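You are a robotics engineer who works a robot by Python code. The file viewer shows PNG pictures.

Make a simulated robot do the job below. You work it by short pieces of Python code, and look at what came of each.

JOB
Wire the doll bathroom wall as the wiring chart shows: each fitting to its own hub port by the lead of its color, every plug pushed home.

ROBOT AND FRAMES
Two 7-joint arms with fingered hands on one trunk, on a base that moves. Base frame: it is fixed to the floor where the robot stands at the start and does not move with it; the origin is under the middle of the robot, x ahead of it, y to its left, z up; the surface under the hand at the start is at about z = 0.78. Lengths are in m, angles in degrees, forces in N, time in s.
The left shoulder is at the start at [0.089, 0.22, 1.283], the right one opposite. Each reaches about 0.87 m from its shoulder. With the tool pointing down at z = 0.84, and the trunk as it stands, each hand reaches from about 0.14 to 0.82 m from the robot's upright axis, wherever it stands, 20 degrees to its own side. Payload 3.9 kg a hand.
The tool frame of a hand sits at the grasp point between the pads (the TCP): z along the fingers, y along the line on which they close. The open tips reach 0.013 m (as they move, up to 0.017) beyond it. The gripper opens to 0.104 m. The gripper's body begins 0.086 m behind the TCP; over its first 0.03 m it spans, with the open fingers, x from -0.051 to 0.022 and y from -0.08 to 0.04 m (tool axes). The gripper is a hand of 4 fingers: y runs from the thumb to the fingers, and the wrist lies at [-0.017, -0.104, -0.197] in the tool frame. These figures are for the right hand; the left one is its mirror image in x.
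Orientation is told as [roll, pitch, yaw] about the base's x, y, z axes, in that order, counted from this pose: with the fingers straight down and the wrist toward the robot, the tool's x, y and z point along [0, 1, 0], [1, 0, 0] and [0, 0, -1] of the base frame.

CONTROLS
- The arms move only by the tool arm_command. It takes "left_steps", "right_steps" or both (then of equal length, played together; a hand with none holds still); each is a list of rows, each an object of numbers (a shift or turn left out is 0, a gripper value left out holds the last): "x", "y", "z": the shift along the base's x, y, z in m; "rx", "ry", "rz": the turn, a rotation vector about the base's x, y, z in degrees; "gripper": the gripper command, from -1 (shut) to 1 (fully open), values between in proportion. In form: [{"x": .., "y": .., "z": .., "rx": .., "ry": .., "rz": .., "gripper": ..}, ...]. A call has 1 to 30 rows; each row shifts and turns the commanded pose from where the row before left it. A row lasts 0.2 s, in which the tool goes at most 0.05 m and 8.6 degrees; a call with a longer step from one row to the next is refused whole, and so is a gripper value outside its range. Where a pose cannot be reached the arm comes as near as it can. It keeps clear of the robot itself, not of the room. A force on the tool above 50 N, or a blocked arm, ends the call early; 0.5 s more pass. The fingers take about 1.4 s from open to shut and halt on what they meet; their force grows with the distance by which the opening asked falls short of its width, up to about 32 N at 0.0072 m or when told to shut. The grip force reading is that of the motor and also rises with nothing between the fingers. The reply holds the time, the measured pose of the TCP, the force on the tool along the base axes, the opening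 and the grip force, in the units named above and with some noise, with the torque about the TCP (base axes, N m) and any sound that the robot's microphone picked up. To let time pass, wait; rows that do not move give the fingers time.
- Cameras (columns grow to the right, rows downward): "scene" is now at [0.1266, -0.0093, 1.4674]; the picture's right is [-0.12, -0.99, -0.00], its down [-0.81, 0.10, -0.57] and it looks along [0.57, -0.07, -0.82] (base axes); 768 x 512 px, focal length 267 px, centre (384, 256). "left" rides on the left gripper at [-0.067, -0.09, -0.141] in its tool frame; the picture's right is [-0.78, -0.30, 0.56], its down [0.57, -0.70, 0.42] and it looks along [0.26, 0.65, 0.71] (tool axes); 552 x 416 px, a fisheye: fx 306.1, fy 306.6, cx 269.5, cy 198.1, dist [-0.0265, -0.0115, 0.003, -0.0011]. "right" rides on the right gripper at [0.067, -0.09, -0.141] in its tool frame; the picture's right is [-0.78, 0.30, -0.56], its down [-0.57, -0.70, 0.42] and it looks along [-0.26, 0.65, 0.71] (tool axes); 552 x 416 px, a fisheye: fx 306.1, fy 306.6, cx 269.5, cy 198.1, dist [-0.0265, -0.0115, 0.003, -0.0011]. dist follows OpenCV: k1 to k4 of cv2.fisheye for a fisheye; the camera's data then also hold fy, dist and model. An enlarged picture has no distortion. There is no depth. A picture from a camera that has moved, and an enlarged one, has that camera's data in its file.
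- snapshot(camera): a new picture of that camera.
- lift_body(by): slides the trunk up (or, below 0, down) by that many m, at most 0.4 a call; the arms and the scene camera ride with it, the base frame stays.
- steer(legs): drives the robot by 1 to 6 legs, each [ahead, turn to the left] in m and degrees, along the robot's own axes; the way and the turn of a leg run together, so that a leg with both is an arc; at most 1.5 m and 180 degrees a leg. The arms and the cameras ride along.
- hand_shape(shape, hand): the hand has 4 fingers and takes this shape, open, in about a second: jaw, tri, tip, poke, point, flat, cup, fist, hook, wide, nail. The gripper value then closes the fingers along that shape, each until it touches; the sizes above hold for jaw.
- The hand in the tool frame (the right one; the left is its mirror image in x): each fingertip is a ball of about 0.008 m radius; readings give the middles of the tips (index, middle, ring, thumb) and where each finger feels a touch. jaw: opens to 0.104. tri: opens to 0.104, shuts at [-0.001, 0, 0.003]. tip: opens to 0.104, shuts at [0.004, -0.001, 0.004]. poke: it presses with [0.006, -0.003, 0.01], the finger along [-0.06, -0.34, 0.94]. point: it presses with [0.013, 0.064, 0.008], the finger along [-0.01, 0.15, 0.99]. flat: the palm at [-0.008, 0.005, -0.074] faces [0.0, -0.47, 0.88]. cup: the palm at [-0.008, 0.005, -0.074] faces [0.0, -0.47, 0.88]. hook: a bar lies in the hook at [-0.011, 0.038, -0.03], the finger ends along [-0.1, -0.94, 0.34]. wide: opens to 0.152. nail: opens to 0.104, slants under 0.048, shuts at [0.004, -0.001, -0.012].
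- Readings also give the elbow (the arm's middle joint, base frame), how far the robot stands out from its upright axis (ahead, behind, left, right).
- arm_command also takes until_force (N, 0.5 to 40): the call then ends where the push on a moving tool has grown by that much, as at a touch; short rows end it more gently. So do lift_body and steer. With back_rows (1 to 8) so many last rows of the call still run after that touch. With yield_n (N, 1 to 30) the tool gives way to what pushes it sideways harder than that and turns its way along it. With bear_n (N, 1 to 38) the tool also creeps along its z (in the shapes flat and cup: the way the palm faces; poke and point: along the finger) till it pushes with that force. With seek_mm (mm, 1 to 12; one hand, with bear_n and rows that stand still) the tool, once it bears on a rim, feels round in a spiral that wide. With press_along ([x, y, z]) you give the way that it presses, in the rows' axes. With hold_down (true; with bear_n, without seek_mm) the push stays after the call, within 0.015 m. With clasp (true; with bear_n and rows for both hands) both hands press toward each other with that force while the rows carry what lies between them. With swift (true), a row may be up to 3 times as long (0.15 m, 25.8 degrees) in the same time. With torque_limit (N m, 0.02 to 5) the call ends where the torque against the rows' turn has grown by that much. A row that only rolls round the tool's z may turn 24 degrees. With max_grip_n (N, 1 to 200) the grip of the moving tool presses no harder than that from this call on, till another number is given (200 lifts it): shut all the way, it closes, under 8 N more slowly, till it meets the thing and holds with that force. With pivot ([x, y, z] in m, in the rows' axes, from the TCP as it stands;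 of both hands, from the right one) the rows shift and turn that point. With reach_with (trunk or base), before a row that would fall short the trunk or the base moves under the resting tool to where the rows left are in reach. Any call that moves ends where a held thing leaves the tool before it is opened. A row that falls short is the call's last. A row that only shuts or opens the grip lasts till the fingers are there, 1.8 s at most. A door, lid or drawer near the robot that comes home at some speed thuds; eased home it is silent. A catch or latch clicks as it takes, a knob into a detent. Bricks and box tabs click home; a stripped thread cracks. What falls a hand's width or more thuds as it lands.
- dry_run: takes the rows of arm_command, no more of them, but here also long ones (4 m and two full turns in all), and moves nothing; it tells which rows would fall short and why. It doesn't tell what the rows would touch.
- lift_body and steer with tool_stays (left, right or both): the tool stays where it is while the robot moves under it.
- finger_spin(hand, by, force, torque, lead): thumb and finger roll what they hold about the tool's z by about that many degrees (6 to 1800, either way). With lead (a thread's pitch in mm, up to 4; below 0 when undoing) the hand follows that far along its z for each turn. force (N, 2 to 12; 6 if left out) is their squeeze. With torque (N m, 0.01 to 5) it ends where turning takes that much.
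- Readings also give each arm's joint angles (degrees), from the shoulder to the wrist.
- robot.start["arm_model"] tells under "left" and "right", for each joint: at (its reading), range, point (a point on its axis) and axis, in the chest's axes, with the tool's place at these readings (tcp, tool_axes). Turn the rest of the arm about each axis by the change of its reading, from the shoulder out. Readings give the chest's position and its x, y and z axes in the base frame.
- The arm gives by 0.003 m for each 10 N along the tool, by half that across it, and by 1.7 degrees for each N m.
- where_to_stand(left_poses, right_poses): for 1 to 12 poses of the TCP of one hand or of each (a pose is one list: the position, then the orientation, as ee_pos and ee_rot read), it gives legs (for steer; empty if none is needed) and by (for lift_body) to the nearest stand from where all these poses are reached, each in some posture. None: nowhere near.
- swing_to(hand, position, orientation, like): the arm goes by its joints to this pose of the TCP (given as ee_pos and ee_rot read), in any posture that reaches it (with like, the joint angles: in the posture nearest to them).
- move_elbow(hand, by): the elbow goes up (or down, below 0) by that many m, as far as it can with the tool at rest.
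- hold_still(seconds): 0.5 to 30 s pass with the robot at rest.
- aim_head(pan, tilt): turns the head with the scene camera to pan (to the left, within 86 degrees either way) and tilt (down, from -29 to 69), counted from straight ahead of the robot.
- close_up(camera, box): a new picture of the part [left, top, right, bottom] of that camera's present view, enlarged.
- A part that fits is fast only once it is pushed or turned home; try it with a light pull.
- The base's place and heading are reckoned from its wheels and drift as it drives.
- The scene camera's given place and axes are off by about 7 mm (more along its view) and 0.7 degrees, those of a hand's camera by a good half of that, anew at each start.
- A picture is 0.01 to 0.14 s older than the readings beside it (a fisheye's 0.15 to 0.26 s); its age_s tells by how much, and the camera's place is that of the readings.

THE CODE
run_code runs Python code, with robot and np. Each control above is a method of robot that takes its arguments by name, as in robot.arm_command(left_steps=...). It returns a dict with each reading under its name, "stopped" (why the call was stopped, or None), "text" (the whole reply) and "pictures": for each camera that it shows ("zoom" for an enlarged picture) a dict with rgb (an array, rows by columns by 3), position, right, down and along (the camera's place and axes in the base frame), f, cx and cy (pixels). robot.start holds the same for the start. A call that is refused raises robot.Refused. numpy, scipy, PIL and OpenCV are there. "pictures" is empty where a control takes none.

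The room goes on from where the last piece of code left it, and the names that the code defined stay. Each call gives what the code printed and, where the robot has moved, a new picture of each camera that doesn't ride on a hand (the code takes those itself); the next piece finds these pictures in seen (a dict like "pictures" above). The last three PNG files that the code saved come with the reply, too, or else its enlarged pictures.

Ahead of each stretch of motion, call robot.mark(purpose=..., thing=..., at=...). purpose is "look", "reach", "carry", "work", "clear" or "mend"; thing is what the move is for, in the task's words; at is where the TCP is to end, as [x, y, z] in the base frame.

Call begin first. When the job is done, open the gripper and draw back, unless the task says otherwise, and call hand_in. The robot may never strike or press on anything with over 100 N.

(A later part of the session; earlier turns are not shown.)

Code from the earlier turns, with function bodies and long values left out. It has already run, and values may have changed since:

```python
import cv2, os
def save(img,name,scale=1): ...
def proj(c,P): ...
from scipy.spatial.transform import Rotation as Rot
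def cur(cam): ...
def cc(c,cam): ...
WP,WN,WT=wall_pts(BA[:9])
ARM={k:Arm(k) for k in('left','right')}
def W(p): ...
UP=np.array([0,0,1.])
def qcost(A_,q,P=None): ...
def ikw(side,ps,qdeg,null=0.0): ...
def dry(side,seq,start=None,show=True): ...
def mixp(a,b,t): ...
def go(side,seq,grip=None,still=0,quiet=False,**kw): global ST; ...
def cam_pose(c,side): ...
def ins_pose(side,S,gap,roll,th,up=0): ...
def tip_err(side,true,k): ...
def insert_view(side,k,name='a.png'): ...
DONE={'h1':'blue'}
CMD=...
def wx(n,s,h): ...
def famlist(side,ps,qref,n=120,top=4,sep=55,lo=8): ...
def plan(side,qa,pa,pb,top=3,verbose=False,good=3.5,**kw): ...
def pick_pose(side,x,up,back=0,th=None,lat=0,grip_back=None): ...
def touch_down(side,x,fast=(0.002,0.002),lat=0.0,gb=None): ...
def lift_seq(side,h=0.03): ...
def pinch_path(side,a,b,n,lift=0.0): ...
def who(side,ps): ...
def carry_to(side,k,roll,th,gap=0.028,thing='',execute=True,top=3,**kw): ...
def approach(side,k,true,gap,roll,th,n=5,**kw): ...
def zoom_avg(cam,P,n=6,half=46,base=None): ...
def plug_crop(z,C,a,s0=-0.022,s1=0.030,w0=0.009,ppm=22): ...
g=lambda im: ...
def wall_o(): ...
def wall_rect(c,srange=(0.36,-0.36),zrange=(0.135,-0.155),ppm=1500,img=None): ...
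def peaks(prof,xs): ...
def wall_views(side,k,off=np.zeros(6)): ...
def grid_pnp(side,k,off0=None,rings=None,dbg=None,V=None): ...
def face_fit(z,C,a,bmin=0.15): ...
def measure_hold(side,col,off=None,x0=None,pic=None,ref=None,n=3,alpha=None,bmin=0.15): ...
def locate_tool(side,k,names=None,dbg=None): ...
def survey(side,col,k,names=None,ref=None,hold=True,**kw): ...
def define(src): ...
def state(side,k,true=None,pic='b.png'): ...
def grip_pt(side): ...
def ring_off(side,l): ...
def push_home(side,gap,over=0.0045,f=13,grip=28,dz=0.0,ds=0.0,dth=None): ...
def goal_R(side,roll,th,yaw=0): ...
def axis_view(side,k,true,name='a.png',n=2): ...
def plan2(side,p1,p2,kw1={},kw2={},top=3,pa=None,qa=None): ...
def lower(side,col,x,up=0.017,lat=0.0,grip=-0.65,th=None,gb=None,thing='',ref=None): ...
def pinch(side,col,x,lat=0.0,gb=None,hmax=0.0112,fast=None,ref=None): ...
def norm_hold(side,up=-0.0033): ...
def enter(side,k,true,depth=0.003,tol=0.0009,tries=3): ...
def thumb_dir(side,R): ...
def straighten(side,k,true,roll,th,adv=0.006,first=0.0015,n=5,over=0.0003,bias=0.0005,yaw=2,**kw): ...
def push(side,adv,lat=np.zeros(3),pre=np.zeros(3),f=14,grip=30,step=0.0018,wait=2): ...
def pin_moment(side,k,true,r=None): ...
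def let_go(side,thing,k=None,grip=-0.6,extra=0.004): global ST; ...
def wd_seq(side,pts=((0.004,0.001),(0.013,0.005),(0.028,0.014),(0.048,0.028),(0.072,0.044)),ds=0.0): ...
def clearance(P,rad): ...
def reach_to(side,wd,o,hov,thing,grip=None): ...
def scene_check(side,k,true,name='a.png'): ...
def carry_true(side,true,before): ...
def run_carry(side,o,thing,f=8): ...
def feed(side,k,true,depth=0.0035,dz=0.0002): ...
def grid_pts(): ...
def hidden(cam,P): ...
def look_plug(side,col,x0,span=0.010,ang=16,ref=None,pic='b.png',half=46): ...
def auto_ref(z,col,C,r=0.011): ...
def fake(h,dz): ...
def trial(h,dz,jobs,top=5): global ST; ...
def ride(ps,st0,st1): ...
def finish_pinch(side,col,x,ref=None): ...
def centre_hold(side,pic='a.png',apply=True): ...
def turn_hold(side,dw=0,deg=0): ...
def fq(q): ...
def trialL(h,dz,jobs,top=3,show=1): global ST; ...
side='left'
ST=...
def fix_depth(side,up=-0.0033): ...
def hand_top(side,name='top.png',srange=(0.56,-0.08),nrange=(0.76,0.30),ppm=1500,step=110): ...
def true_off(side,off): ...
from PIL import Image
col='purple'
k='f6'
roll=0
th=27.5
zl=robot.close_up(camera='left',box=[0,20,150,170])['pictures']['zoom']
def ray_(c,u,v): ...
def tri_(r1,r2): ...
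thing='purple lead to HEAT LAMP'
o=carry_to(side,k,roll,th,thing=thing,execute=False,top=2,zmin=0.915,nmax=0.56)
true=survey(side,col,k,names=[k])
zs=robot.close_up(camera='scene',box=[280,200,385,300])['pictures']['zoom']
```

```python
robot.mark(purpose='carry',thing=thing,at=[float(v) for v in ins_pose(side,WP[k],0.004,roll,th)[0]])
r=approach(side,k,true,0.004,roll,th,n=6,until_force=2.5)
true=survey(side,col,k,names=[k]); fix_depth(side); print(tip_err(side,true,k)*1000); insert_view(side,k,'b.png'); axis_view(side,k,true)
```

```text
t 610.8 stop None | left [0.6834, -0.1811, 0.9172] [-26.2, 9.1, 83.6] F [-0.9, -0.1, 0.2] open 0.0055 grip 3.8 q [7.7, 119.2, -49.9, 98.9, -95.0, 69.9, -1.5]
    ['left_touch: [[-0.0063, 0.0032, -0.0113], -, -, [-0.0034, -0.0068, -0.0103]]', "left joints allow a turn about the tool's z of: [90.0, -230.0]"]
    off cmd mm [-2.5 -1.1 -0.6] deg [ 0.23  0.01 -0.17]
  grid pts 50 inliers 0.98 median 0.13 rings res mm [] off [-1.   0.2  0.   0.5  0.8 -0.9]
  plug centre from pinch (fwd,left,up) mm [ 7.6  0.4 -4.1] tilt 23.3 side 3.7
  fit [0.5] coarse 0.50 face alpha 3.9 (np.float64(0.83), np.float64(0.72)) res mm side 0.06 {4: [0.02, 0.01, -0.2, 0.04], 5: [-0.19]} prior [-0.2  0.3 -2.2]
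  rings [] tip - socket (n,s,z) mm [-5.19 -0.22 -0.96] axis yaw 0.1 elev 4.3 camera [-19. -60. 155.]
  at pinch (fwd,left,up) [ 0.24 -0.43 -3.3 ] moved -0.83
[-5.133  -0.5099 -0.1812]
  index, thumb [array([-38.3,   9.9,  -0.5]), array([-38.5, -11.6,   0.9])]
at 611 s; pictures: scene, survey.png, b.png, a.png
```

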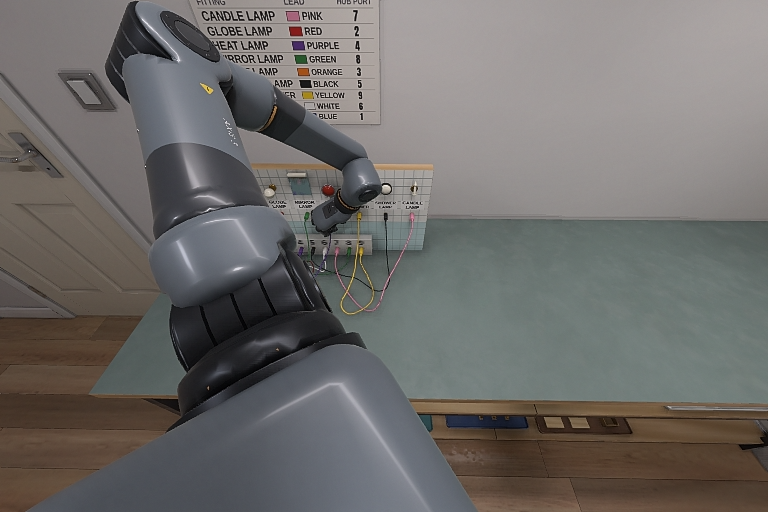

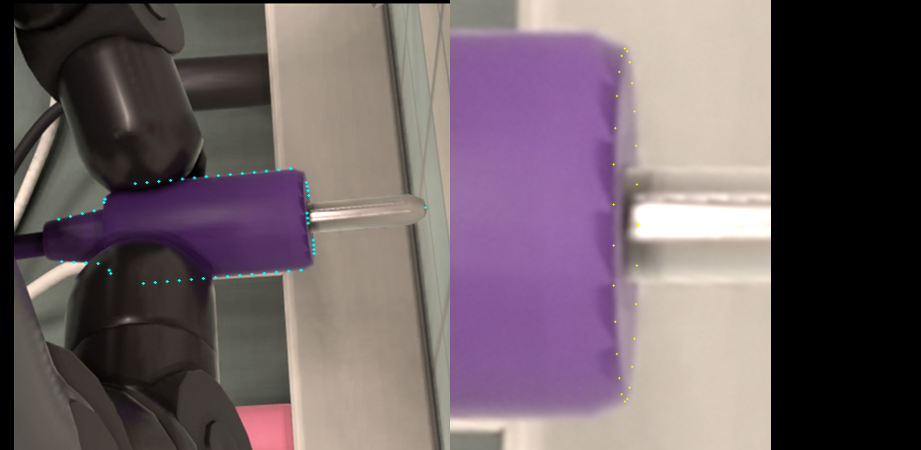

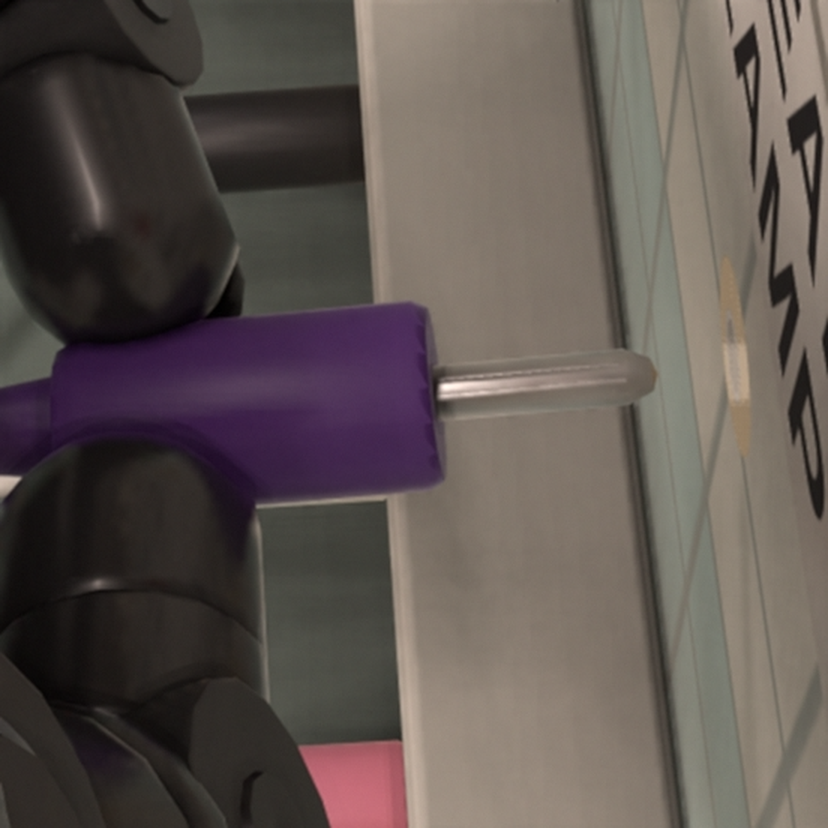

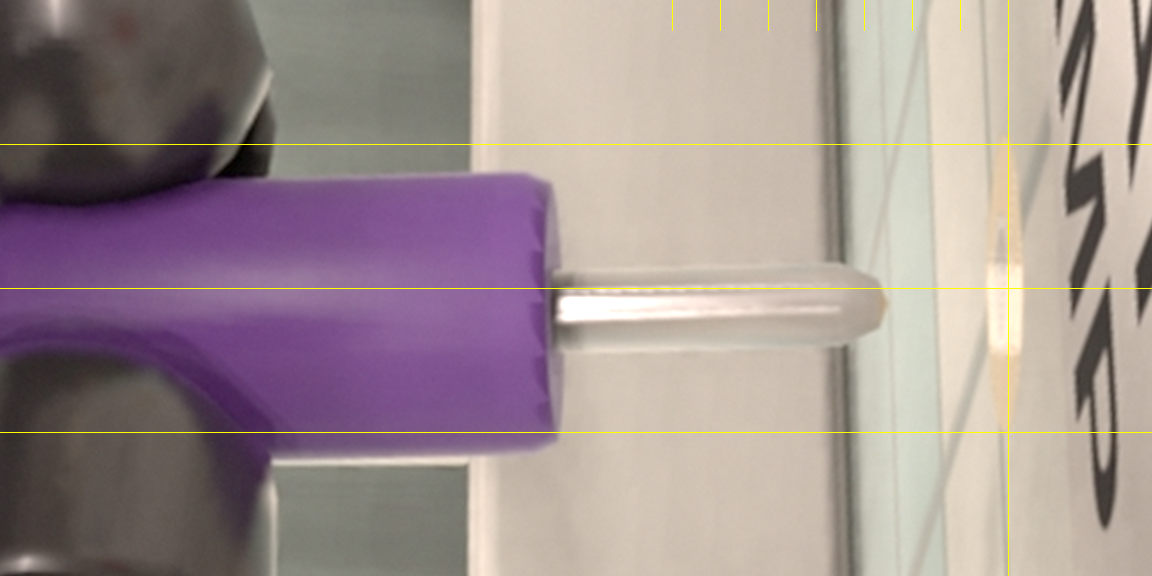

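```python
OFF6=[-1.,0.2,0.,0.5,0.8,-0.9]
robot.mark(purpose='work',thing=thing,at=[float(v) for v in CMD[side][0]+WN*0.018])
r=feed(side,k,true,depth=0.0025)
tt=state(side,k,pic=None)
true=true_off(side,OFF6); state(side,k,true,pic=None); axis_view(side,k,true)
```

```text
t 612.4 stop None | left [0.693, -0.183, 0.9171] [-26.2, 9.0, 83.6] F [-1.2, 1.4, -0.6] open 0.0057 grip 3.7 q [7.8, 118.1, -49.5, 96.9, -95.2, 70.4, -2.7]
    ['left_touch: [[-0.0055, 0.0032, -0.0098], -, -, [-0.0024, -0.0073, -0.0098]]', "left joints allow a turn about the tool's z of: [90.0, -230.0]"]
    off cmd mm [-0.1 -0.4 -1.1] deg [ 0.33 -0.   -0.17]
  grid pts 31 inliers 1.00 median 0.13 rings res mm [] off [ 0.4 -1.5  0.   0.1 -0.9 -0.7]
  free-hold tip [ 2.75 -0.05 -0.68] grip point [-30.69  -0.14  -3.18] F(n,s,z) [-1.7  0.8 -0.6] [(15, 9, 'wall'), (19, 3, 'wall'), (19, 4, 'lamps')]
  free-hold tip [ 1.57 -1.47 -1.35] grip point [-31.86  -1.53  -3.91] F(n,s,z) [-1.7  0.8 -0.6] [(15, 9, 'wall'), (20, 3, 'wall'), (20, 4, 'lamps')]
  index, thumb [array([-31.6,   8.9,  -1.7]), array([-32.7, -12.3,  -0.8])]
at 612 s; pictures: scene, a.png
```

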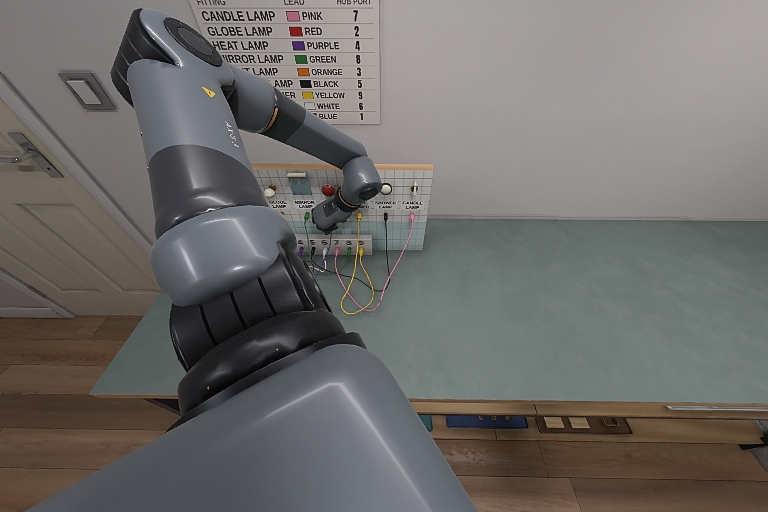

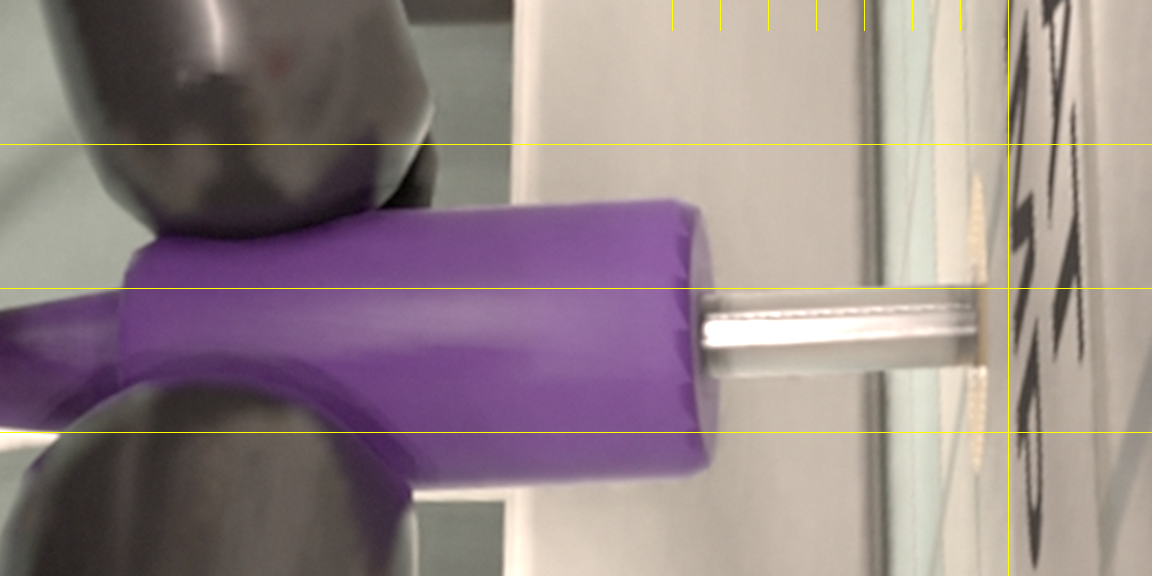

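```python
true=tt
r=straighten(side,k,true,roll,th+4.5,adv=0.003,first=0.0004,n=5,over=0.0001,bias=0.0003,yaw=0.5,until_force=6.5)
true=state(side,k,pic=None); axis_view(side,k,true)
```

```text
t 614.0 stop None | left [0.6954, -0.1846, 0.922] [-30.4, 10.9, 83.4] F [-1.0, 0.5, 0.1] open 0.0047 grip 4.0 q [7.5, 119.4, -49.5, 99.4, -98.1, 68.5, 3.1]
    ['left_touch: [[-0.0051, 0.0037, -0.0086], -, -, [-0.0031, -0.007, -0.008]]', "left joints allow a turn about the tool's z of: [80.0, -240.0]"]
    off cmd mm [-1.1 -0.3  0.4] deg [0.09 0.02 0.02]
  grid pts 57 inliers 0.98 median 0.11 rings res mm [] off [ 0.1 -0.7 -0.3 -0.5 -1.1  0.2]
  free-hold tip [ 4.85 -0.43  6.61] grip point [-28.28  -0.83   1.47] F(n,s,z) [-1.1  0.1  0.1] [(17, 3, 'wall'), (17, 4, 'lamps'), (24, 8, 'lamps')]
  index, thumb [array([-28.6,   9.8,   2.7]), array([-29.2, -11.6,   4.6])]
at 614 s; pictures: scene, a.png
```

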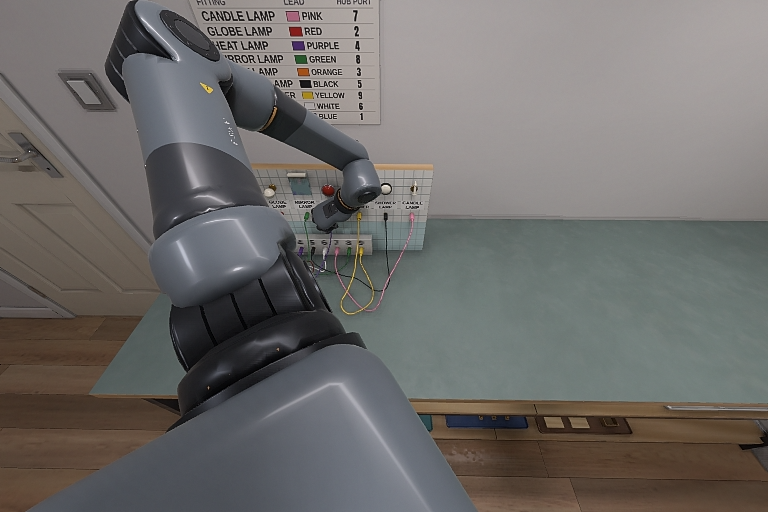

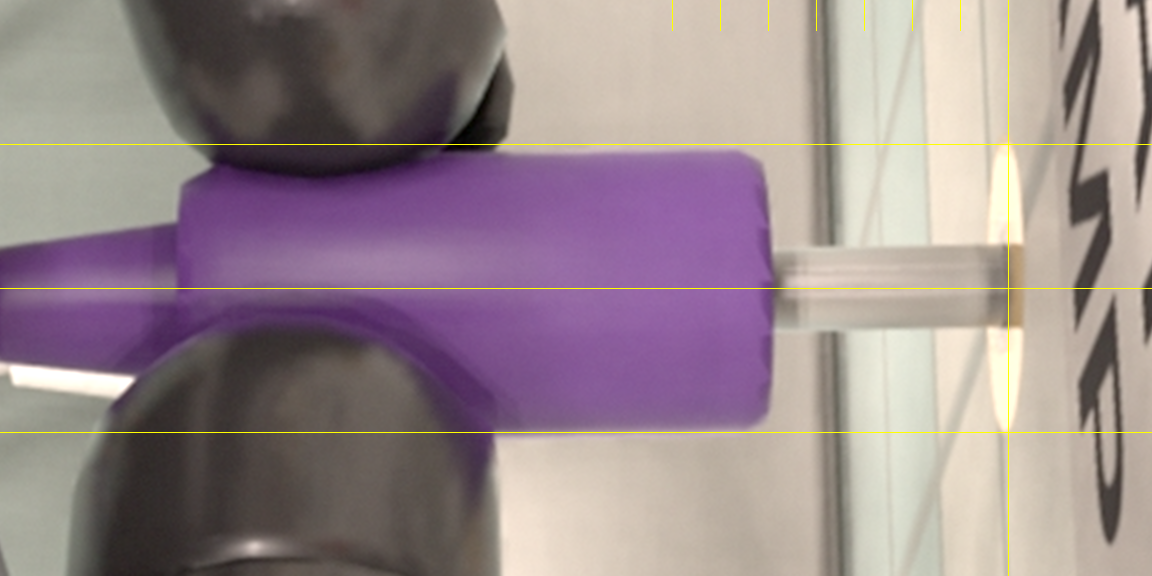

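```python
td=thumb_dir(side,true[1])
r=push(side,0.0095,lat=td*0.0021,pre=td*0.0003-UP*0.0007,grip=21,f=11)
true=state(side,k,pic=None); axis_view(side,k,true)
```

```text
t 616.0 stop None | left [0.6998, -0.1909, 0.92] [-30.3, 10.8, 83.5] F [-7.0, 4.5, -0.5] open 0.0039 grip 21.3 q [7.7, 117.7, -48.8, 97.1, -98.5, 69.6, 1.8]
    ['left_touch: [[-0.0052, 0.0041, -0.0066], -, -, [-0.0014, -0.0056, -0.0077]]', "left joints allow a turn about the tool's z of: [80.0, -240.0]"]
    off cmd mm [-4.4 -0.5 -0.9] deg [0.2  0.11 0.1 ]
  torque [-0.01, -0.05, -0.04]
  grid pts 44 inliers 1.00 median 0.16 rings res mm [] off [-0.4  0.3 -0.   0.6 -1.7 -2.6]
  free-hold tip [12.69 -1.58  5.97] grip point [-20.45  -2.04   0.89] F(n,s,z) [-8.2  1.3 -0.5] [(9, 3, 'wall'), (12, 4, 'lamps'), (17, 1, 'wall')]
  index, thumb [array([-20. ,   9.8,   2.9]), array([-23.9, -12.1,   2.7])]
at 617 s; pictures: scene, a.png
```

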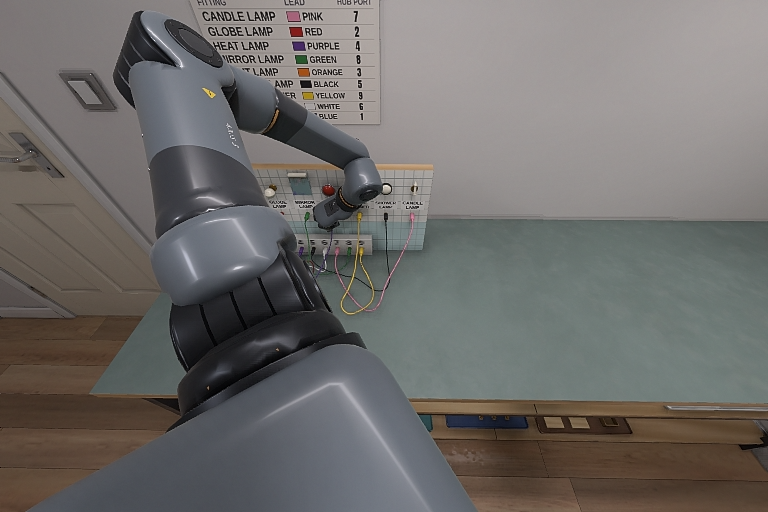

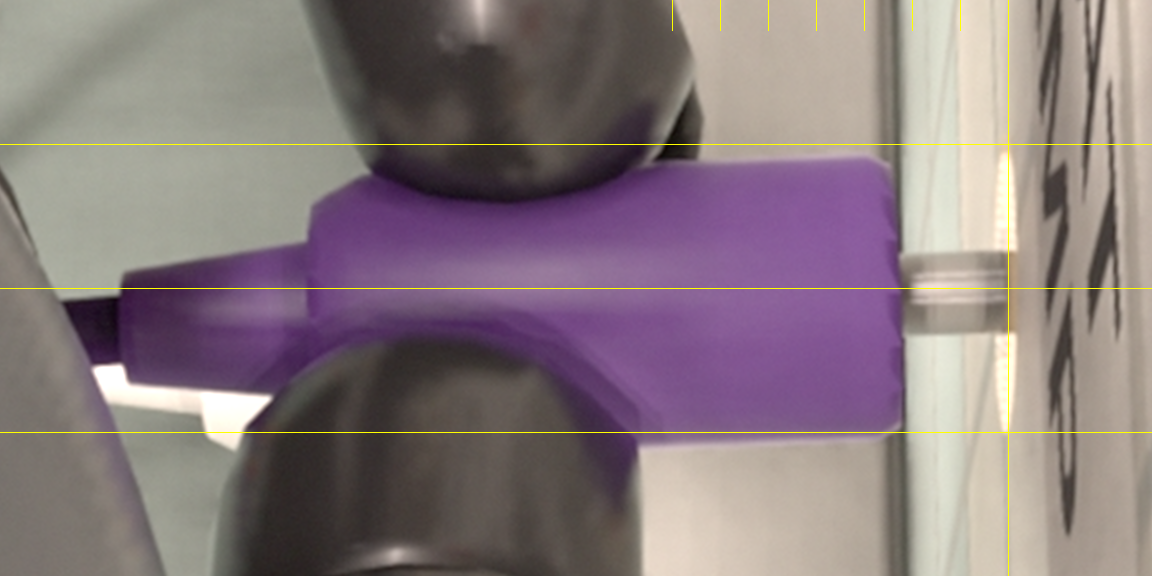

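```python
r=push(side,0.009,lat=td*0.0003,pre=-td*0.0007,grip=21,f=10,wait=0)
insert_view(side,k,'b.png')
```

```text
t 618.0 stop None | left [0.7069, -0.1922, 0.9215] [-30.3, 10.7, 83.6] F [-11.5, 7.1, 0.0] open 0.0042 grip 20.8 q [7.9, 116.5, -48.4, 95.2, -98.8, 70.2, 0.6]
    ['left_touch: [[-0.0052, 0.0037, -0.0084], -, -, [-0.0006, -0.0056, -0.009]]', "left joints allow a turn about the tool's z of: [80.0, -240.0]", 'heard: snap']
    off cmd mm [-5.7  1.4  0.6] deg [0.3  0.09 0.2 ]
  torque [-0.09, -0.1, -0.03]
at 618 s; pictures: scene, b.png
```

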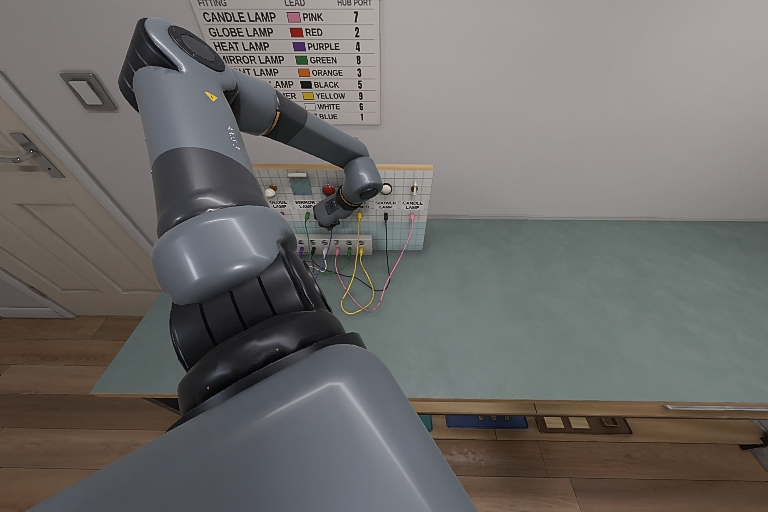

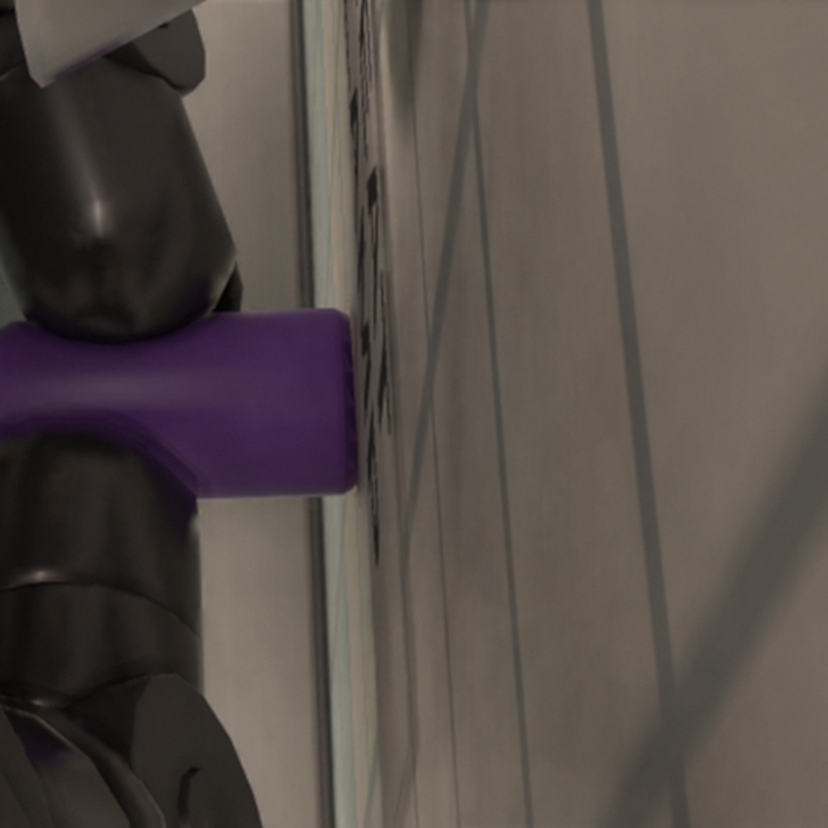

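```python
DONE[k]=col; let_go(side,thing)
Image.fromarray(cur(side)['rgb']).resize((1104,832)).save('a.png')
```

```text
t 620.0 stop None | left [0.7036, -0.1906, 0.9203] [-30.3, 10.9, 83.6] F [-0.3, 0.8, 0.2] open 0.0213 grip 0.0 q [7.6, 117.7, -48.7, 96.9, -98.5, 69.4, 1.6]
    ["left joints allow a turn about the tool's z of: [80.0, -240.0]"]
at 620 s; pictures: scene, b.png, a.png
```

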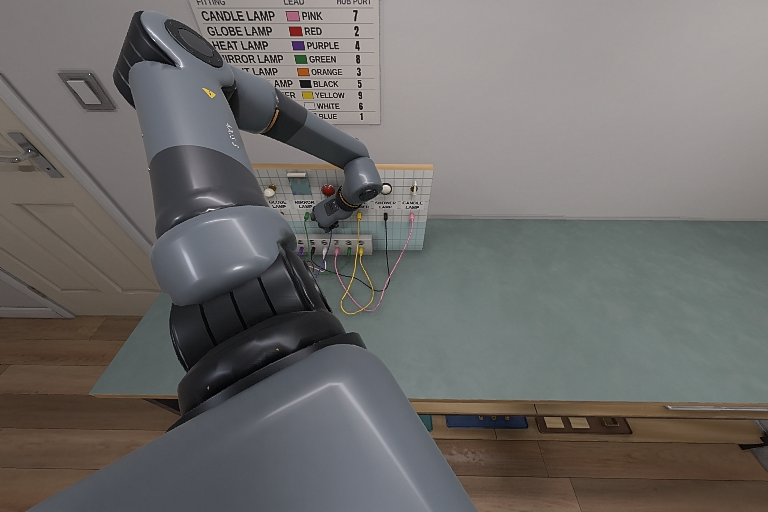

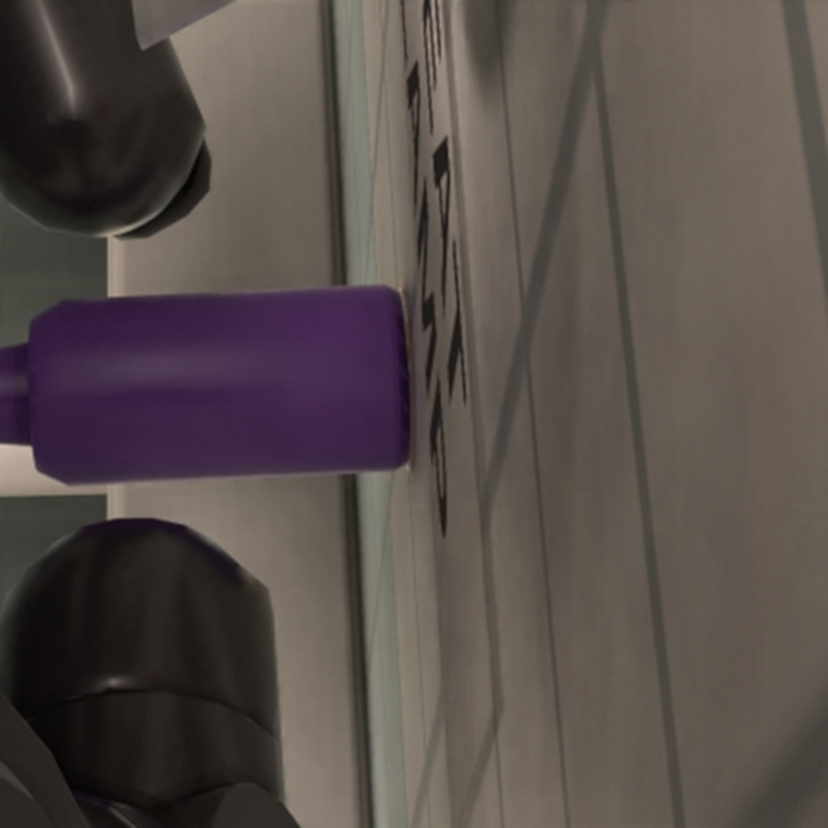

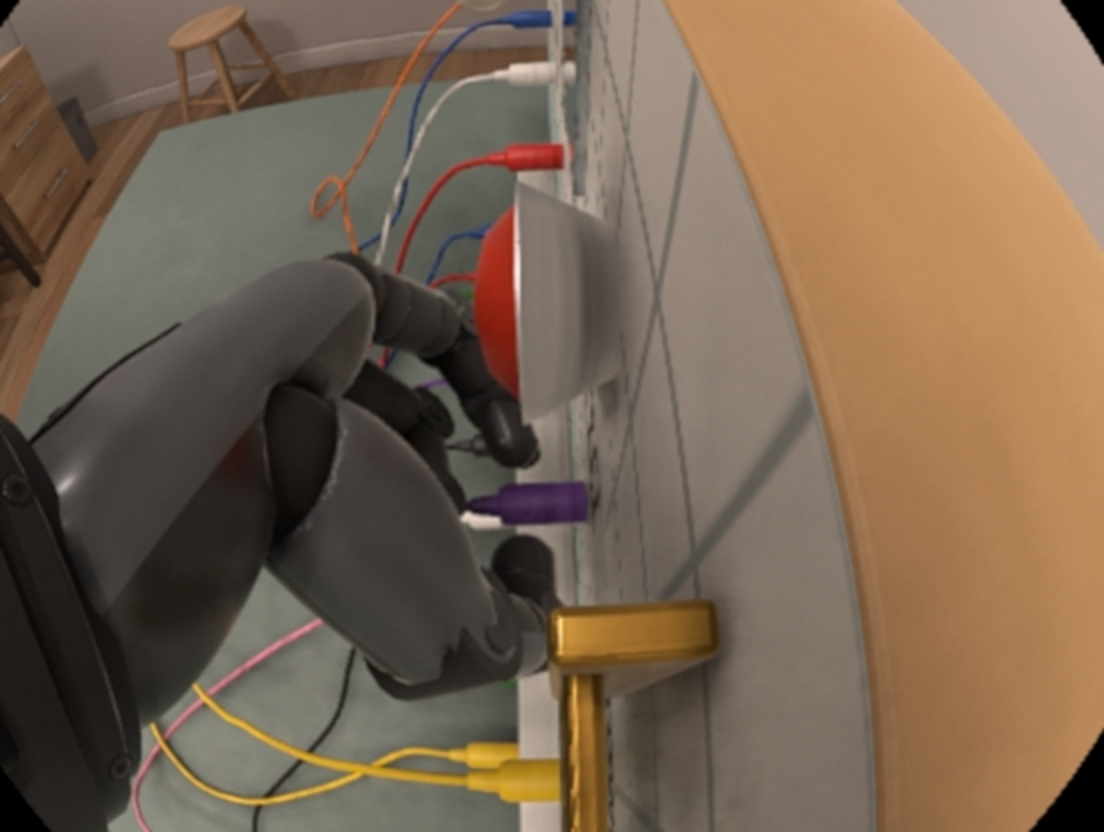

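```python
P_end=CMD[side]
wd=wd_seq(side,((0.005,0),(0.016,0.001),(0.034,0.003),(0.048,0.005),(0.054,0.006)))
robot.mark(purpose='clear',thing=thing,at=[float(v) for v in wd[-1][0]])
r=go(side,wd,still=1)
Image.fromarray(cur(side)['rgb']).resize((1104,832)).save('a.png')
def check_all(cam,names,name,half=46,ppm=7):
    base=cc(cur(cam),cam); out=[]
    for nm in names:
        P=WP[nm]-WN*0.012; u,v=proj(base,P)[0]; H_,W_=base['rgb'].shape[:2]
        if not(0<u<W_ and 0<v<H_): print(nm,'out of view'); continue
        z=zoom_avg(cam,P,n=2,half=half,base=base); z=cc(z,cam)
        im=plug_crop(z,P,WN,-0.026,0.024,0.012,ppm); im=np.clip(255*(np.clip(im,0,255)/170)**0.8,0,255).astype(np.uint8).copy()
        cv2.putText(im,nm+' '+DONE[nm],(4,16),0,0.55,(255,255,0),2); out.append(im)
    while len(out)%3: out.append(np.zeros_like(out[0]))
    save(np.vstack([np.hstack(out[i:i+3]) for i in range(0,len(out),3)]),name)
check_all(side,['f%d'%i for i in range(1,10)],'b.png'); check_all(side,['h%d'%i for i in range(1,10)],'c.png')
```

```text
t 621.5 stop None | left [0.6534, -0.1685, 0.9266] [-30.3, 10.9, 83.5] F [-0.4, -0.4, 0.0] open 0.0213 grip 0.1 q [6.9, 125.1, -50.7, 109.4, -97.3, 66.6, 9.6]
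    ["left joints allow a turn about the tool's z of: [80.0, -170.0]"]
    off cmd mm [-1.3 -1.6 -0.3] deg [0.1  0.12 0.1 ]
f1 out of view
f8 out of view
f9 out of view
at 622 s; pictures: scene, a.png, b.png, c.png
```

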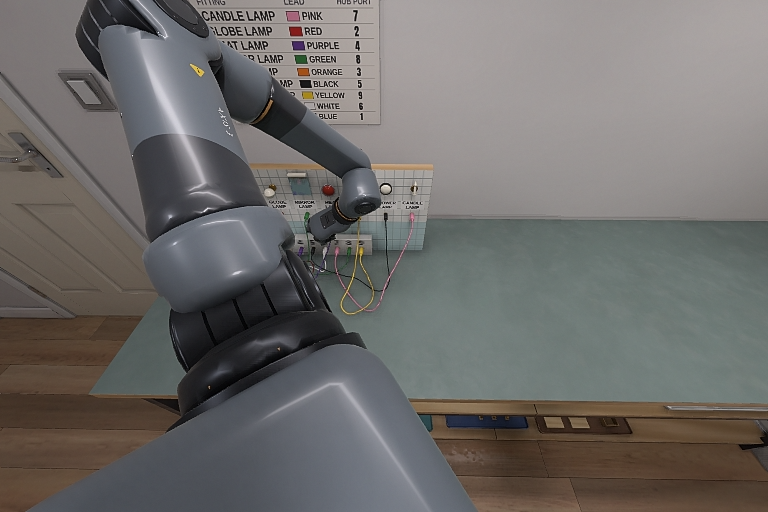

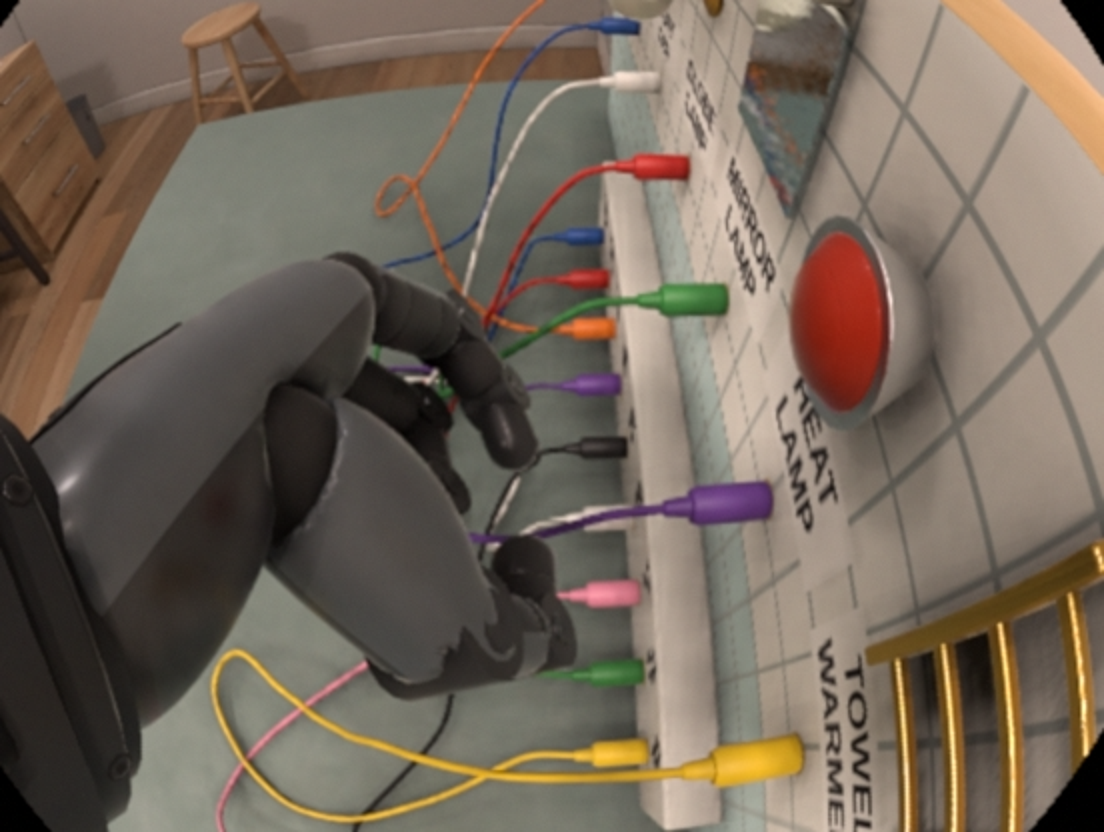

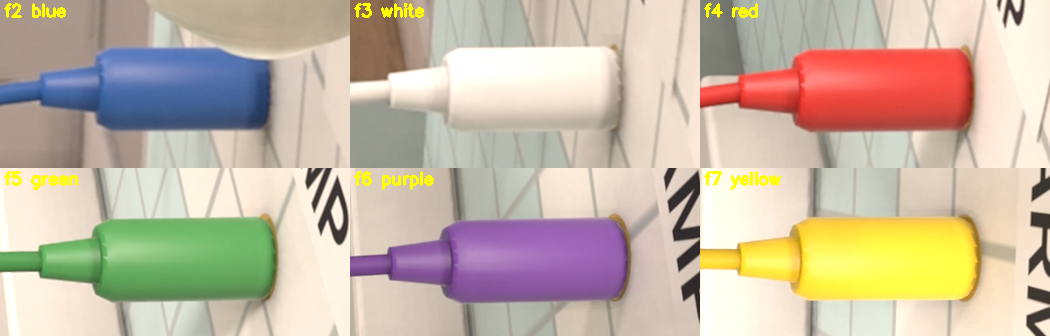

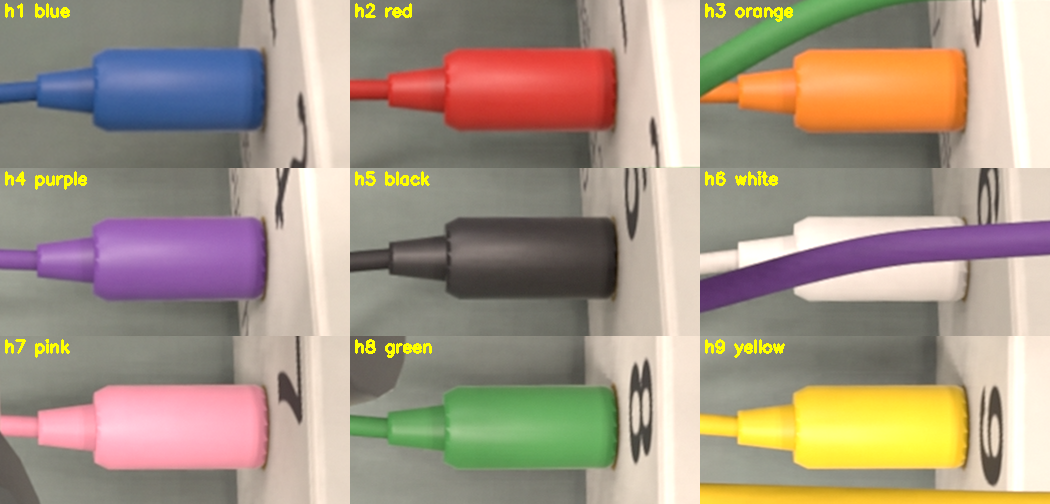

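```python
p0,R_0=CMD[side]
goal=p0-WN*0.16+UP*0.09+WT*0.05
ts=[0.03,0.11,0.24,0.41,0.59,0.76,0.89,0.97,1.0]
seq=[(p0-WN*0.16*t+UP*0.09*(t**0.9)+WT*0.05*t**1.6,R_0) for t in ts]
print(dry(side,seq)); 
q=ST[side+'_joint angles']
for s_ in seq[::2]:
    q,e=ikw(side,s_,q); print(W(s_[0]).round(3),np.round(q),e,who(side,s_))
```

```text
left hand would fall short: row 6, 7, 8, 9 (row 6: joint 2 at its end (1 is at the shoulder); short by 0.011 m and 0.0 degrees; another posture of the arm reaches the last pose; with reach_with the robot looks for a place from which the rows are in reach)
left hand would fall short: row 6, 7, 8, 9 (row 6: joint 2 at its end (1 is at the shoulder); short by 0.011 m and 0.0 degrees; another posture of the arm reaches the last pose; with reach_with the robot looks for a place from which the rows are in reach)
[0.662 0.111 0.931] [  7. 127. -51. 111. -97.  66.  10.] 0.00012621401052841528 [(47, 3, 'plugs'), (50, 1, 'plugs'), (59, 4, 'lamps')]
[0.628 0.116 0.952] [  8. 135. -53. 119. -94.  63.  12.] 2.23283239457544e-05 [(81, 3, 'plugs'), (86, 4, 'lamps'), (87, 1, 'plugs')]
[0.572 0.133 0.983] [ 32. 144. -72. 133. -98.  69.  11.] 0.00010228264894675288 [(130, 3, 'lamps'), (139, 4, 'lamps'), (146, 1, 'plugs')]
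[0.524 0.153 1.008] [ 32. 144. -69. 141. -99.  75.  18.] 0.039819853849399164 [(178, 3, 'lamps'), (182, 1, 'lamps'), (189, 4, 'lamps')]
[0.506 0.161 1.017] [ 32. 144. -69. 141. -96.  77.  17.] 0.051776007617431195 [(196, 1, 'lamps'), (197, 3, 'lamps'), (209, 4, 'lamps')]
at 622 s; pictures: scene
```

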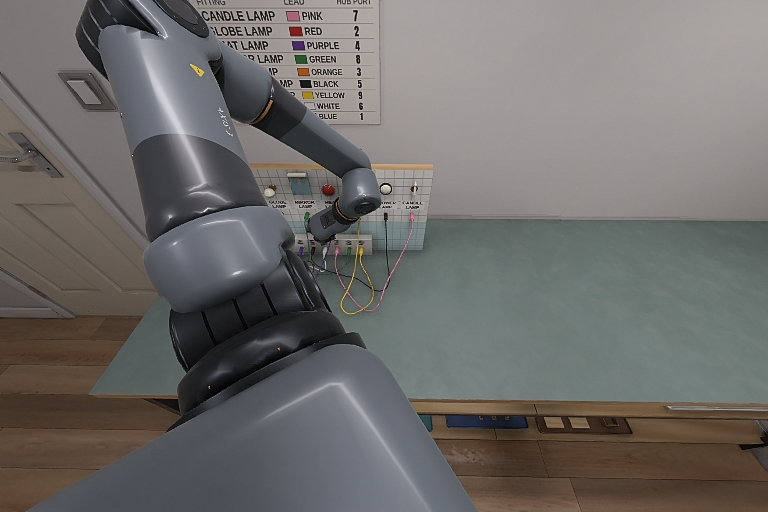

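```python
zs=robot.close_up(camera='scene',box=[345,192,429,248])['pictures']['zoom']; Image.fromarray(zs['rgb']).resize((1152,768)).save('b.png')
base=cc(cur(side),side); pc_,Rc_=cam_pose(cur(side),side)
def proj_from(ps,P): return proj(base,pc_+Rc_@(ps[1].T@(P-ps[0])))[0]
q0=ikw(side,CMD[side],ST[side+'_joint angles'])[0]; res=[]
for n_ in(0.50,0.54):
  for s_ in(0.12,0.18,0.24,0.30):
    for z_ in(0.98,1.01):
      for yaw in(0,20,40):
        for pit in(0,15):
            R_=Rot.from_rotvec(UP*np.radians(yaw)).as_matrix()@Rot.from_rotvec(WT*np.radians(pit)).as_matrix()@R_0
            ps=(WN*n_+WT*s_+UP*z_,R_); q=q0
            for t in(0.25,0.5,0.75,1): q,e=ikw(side,mixp(CMD[side],ps,t),q)
            uv=proj_from(ps,WP['f1']); mg=qcost(ARM[side],np.radians(q)).min()
            if e<0.001 and mg>8 and 25<uv[0]<520 and 20<uv[1]<390: res.append((n_,s_,z_,yaw,pit,round(float(mg)),uv.round(),np.round(q)))
for r_ in res: print(r_)
```

```text
at 622 s; pictures: b.png
```

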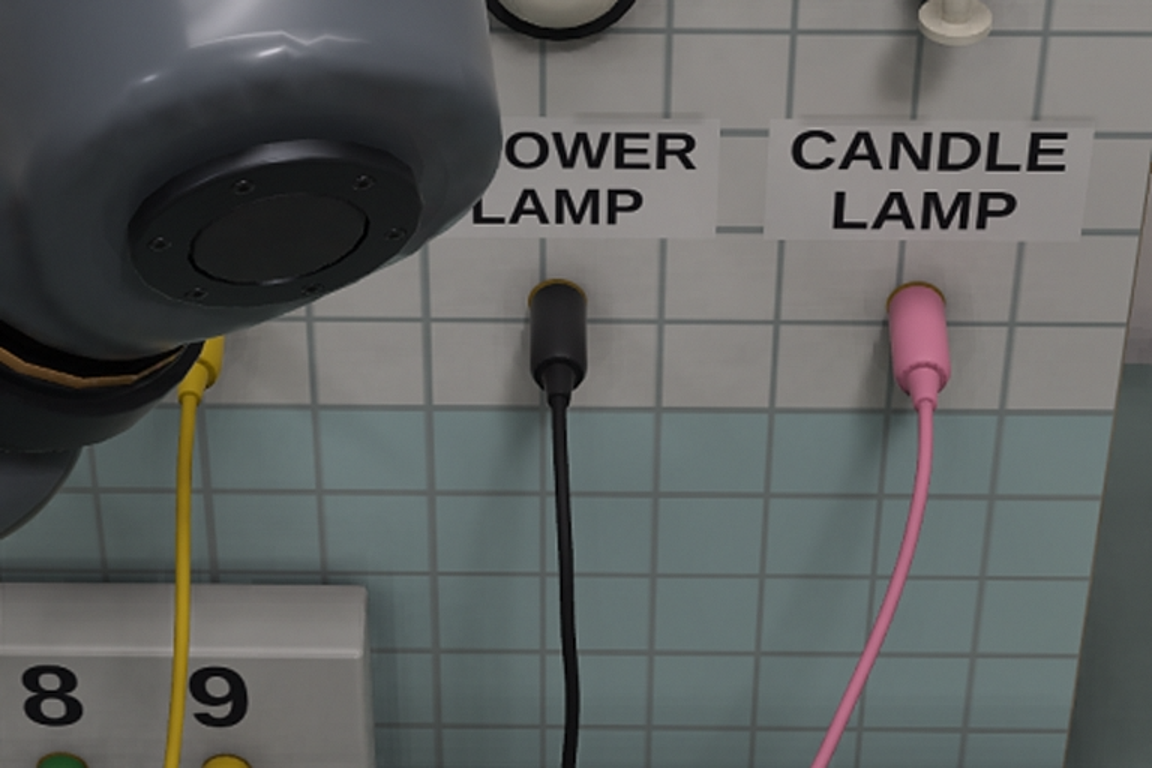

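```python
res=[]
for n_ in(0.50,0.54,0.57):
  for s_ in(0.14,0.22,0.30,0.36):
    for z_ in(0.96,0.99):
      for yaw in(0,25,50):
        for pit in(-12,0,12):
            R_=Rot.from_rotvec(UP*np.radians(yaw)).as_matrix()@Rot.from_rotvec(WT*np.radians(pit)).as_matrix()@R_0
            ps=(WN*n_+WT*s_+UP*z_,R_); q=q0
            for t in(0.25,0.5,0.75,1): q,e=ikw(side,mixp(CMD[side],ps,t),q)
            uv=proj_from(ps,WP['f1']); mg=qcost(ARM[side],np.radians(q)).min()
            if e<0.001 and 15<uv[0]<535 and 15<uv[1]<400: res.append((round(float(mg)),n_,s_,z_,yaw,pit,uv.round(),np.round(q)))
res.sort(key=lambda r:-r[0])
for r_ in res[:25]: print(r_)
print(np.degrees(ARM[side].lim).round())
```

```text
(23, 0.57, 0.14, 0.96, 50, -12, array([524., 195.]), array([  8., 124., -49., 111., -80.,  86.,  53.]))
(20, 0.54, 0.14, 0.96, 50, -12, array([535., 210.]), array([  8., 127., -51., 117., -79.,  84.,  56.]))
(17, 0.57, 0.14, 0.99, 50, -12, array([511., 205.]), array([  9., 130., -50., 113., -76.,  87.,  50.]))
(14, 0.54, 0.14, 0.99, 50, -12, array([522., 220.]), array([ 10., 133., -51., 119., -75.,  84.,  53.]))
(14, 0.57, 0.14, 0.96, 25, -12, array([457., 105.]), array([  7., 133., -51., 125., -93.,  75.,  45.]))
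(13, 0.54, 0.14, 0.96, 25, -12, array([471., 115.]), array([  8., 134., -51., 131., -93.,  75.,  49.]))
(12, 0.57, 0.22, 0.96, 50, -12, array([515., 227.]), array([  6., 135., -62., 113., -77.,  72.,  43.]))
(10, 0.5, 0.14, 0.99, 50, -12, array([534., 238.]), array([ 11., 137., -52., 127., -74.,  82.,  57.]))
(10, 0.57, 0.14, 0.96, 25, 0, array([478.,  76.]), array([ 10., 137., -56., 121., -81.,  71.,  26.]))
(10, 0.57, 0.14, 0.96, 25, 12, array([493.,  42.]), array([ 11., 137., -60., 115., -69.,  71.,   9.]))
(9, 0.54, 0.22, 0.96, 50, -12, array([527., 244.]), array([  6., 138., -64., 119., -78.,  70.,  46.]))
(8, 0.54, 0.14, 0.96, 25, 0, array([495.,  85.]), array([ 10., 139., -57., 127., -81.,  69.,  30.]))
(8, 0.57, 0.14, 0.99, 25, -12, array([447., 118.]), array([ 10., 139., -52., 127., -88.,  75.,  40.]))
(8, 0.57, 0.3, 0.96, 50, -12, array([501., 270.]), array([  4., 139., -74., 111., -76.,  60.,  33.]))
(8, 0.57, 0.36, 0.96, 50, -12, array([483., 311.]), array([  2., 139., -83., 107., -74.,  52.,  26.]))
(7, 0.57, 0.22, 0.99, 50, -12, array([500., 237.]), array([  8., 140., -63., 115., -74.,  73.,  39.]))
(7, 0.57, 0.36, 0.96, 50, 0, array([518., 297.]), array([  7., 140., -89., 102., -60.,  54.,   4.]))
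(6, 0.5, 0.14, 0.96, 25, -12, array([489., 129.]), array([  8., 136., -51., 138., -94.,  75.,  55.]))
(6, 0.54, 0.14, 0.96, 25, 12, array([512.,  48.]), array([ 12., 141., -62., 121., -69.,  69.,  11.]))
(5, 0.5, 0.14, 0.96, 25, 0, array([516.,  96.]), array([ 11., 142., -57., 134., -82.,  67.,  35.]))
(5, 0.54, 0.14, 0.99, 25, -12, array([461., 128.]), array([ 10., 142., -52., 133., -88.,  74.,  44.]))
(5, 0.54, 0.3, 0.96, 50, -12, array([514., 288.]), array([  4., 142., -76., 117., -78.,  57.,  37.]))
(5, 0.54, 0.36, 0.96, 50, -12, array([497., 331.]), array([  2., 142., -85., 113., -76.,  49.,  29.]))
(5, 0.57, 0.14, 0.96, 0, -12, array([366.,  43.]), array([   7.,  142.,  -55.,  137., -110.,   60.,   39.]))
(5, 0.57, 0.14, 0.99, 25, 0, array([471.,  91.]), array([ 12., 142., -57., 122., -77.,  71.,  22.]))
[[ -66.  170.]
 [ -23.  147.]
 [-147.  147.]
 [   2.  144.]
 [-164.  164.]
 [-115.  115.]
 [-172.  172.]]
at 622 s; pictures: none, as the robot has not moved
```

```python
R_=Rot.from_rotvec(UP*np.radians(42)).as_matrix()@Rot.from_rotvec(WT*np.radians(-13)).as_matrix()@R_0
ps=(WN*0.535+WT*0.14+UP*0.985,R_)
ts=[0.03,0.10,0.21,0.35,0.50,0.65,0.79,0.90,0.97,1.0]
seq=[]
for t in ts:
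    p,R=mixp(CMD[side],ps,t); p=p.copy(); p[2]=p0[2]+(ps[0][2]-p0[2])*(1-(1-t)**1.6); seq.append((p,R))
q=q0
for s_ in seq: q,e=ikw(side,s_,q); print(W(s_[0]).round(3),np.round(q),round(e,4),who(side,s_)[0])
t=dry(side,seq)
if t.startswith('every'):
    robot.mark(purpose='clear',thing='wired wall',at=[float(v) for v in ps[0]])
    r=go(side,seq,grip=0.0,still=1)
    Image.fromarray(cur(side)['rgb']).resize((1104,832)).save('a.png')
    check_all(side,['f%d'%i for i in range(1,10)],'b.png')
```

```text
[0.662 0.112 0.93 ] [  7. 126. -51. 110. -97.  67.  11.] 0.0 (45, 3, 'plugs')
[0.653 0.114 0.936] [  7. 127. -51. 111. -96.  68.  14.] 0.0 (53, 3, 'plugs')
[0.639 0.117 0.945] [  8. 128. -50. 114. -94.  71.  19.] 0.0 (65, 3, 'plugs')
[0.62  0.121 0.956] [  8. 130. -50. 116. -92.  74.  25.] 0.0 (81, 3, 'plugs')
[0.601 0.126 0.966] [  8. 131. -50. 118. -89.  76.  31.] 0.0 (95, 3, 'lamps')
[0.581 0.13  0.974] [  9. 133. -50. 120. -86.  79.  38.] 0.0 (109, 3, 'lamps')
[0.563 0.134 0.98 ] [  9. 134. -50. 122. -84.  80.  44.] 0.0 (123, 3, 'lamps')
[0.548 0.137 0.984] [  9. 134. -50. 123. -82.  81.  48.] 0.0 (135, 3, 'lamps')
[0.539 0.139 0.985] [  9. 134. -50. 124. -81.  82.  51.] 0.0 (142, 3, 'lamps')
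[0.535 0.14  0.985] [  9. 134. -50. 124. -80.  82.  53.] 0.0 (146, 3, 'lamps')
every row is in reach
t 624.0 stop None | left [0.5442, -0.0876, 0.9838] [-43.2, 14.5, 122.2] F [-0.4, 0.7, 0.6] open 0.0517 grip 0.1 q [10.8, 133.4, -51.5, 124.7, -81.4, 82.7, 53.3]
    ["left joints allow a turn about the tool's z of: [120.0, -40.0]"]
    off cmd mm [-1.8 -0.  -1.2] deg [-0.01  0.06 -0.34]
f6 out of view
f7 out of view
f8 out of view
f9 out of view
at 624 s; pictures: scene, a.png, b.png
```

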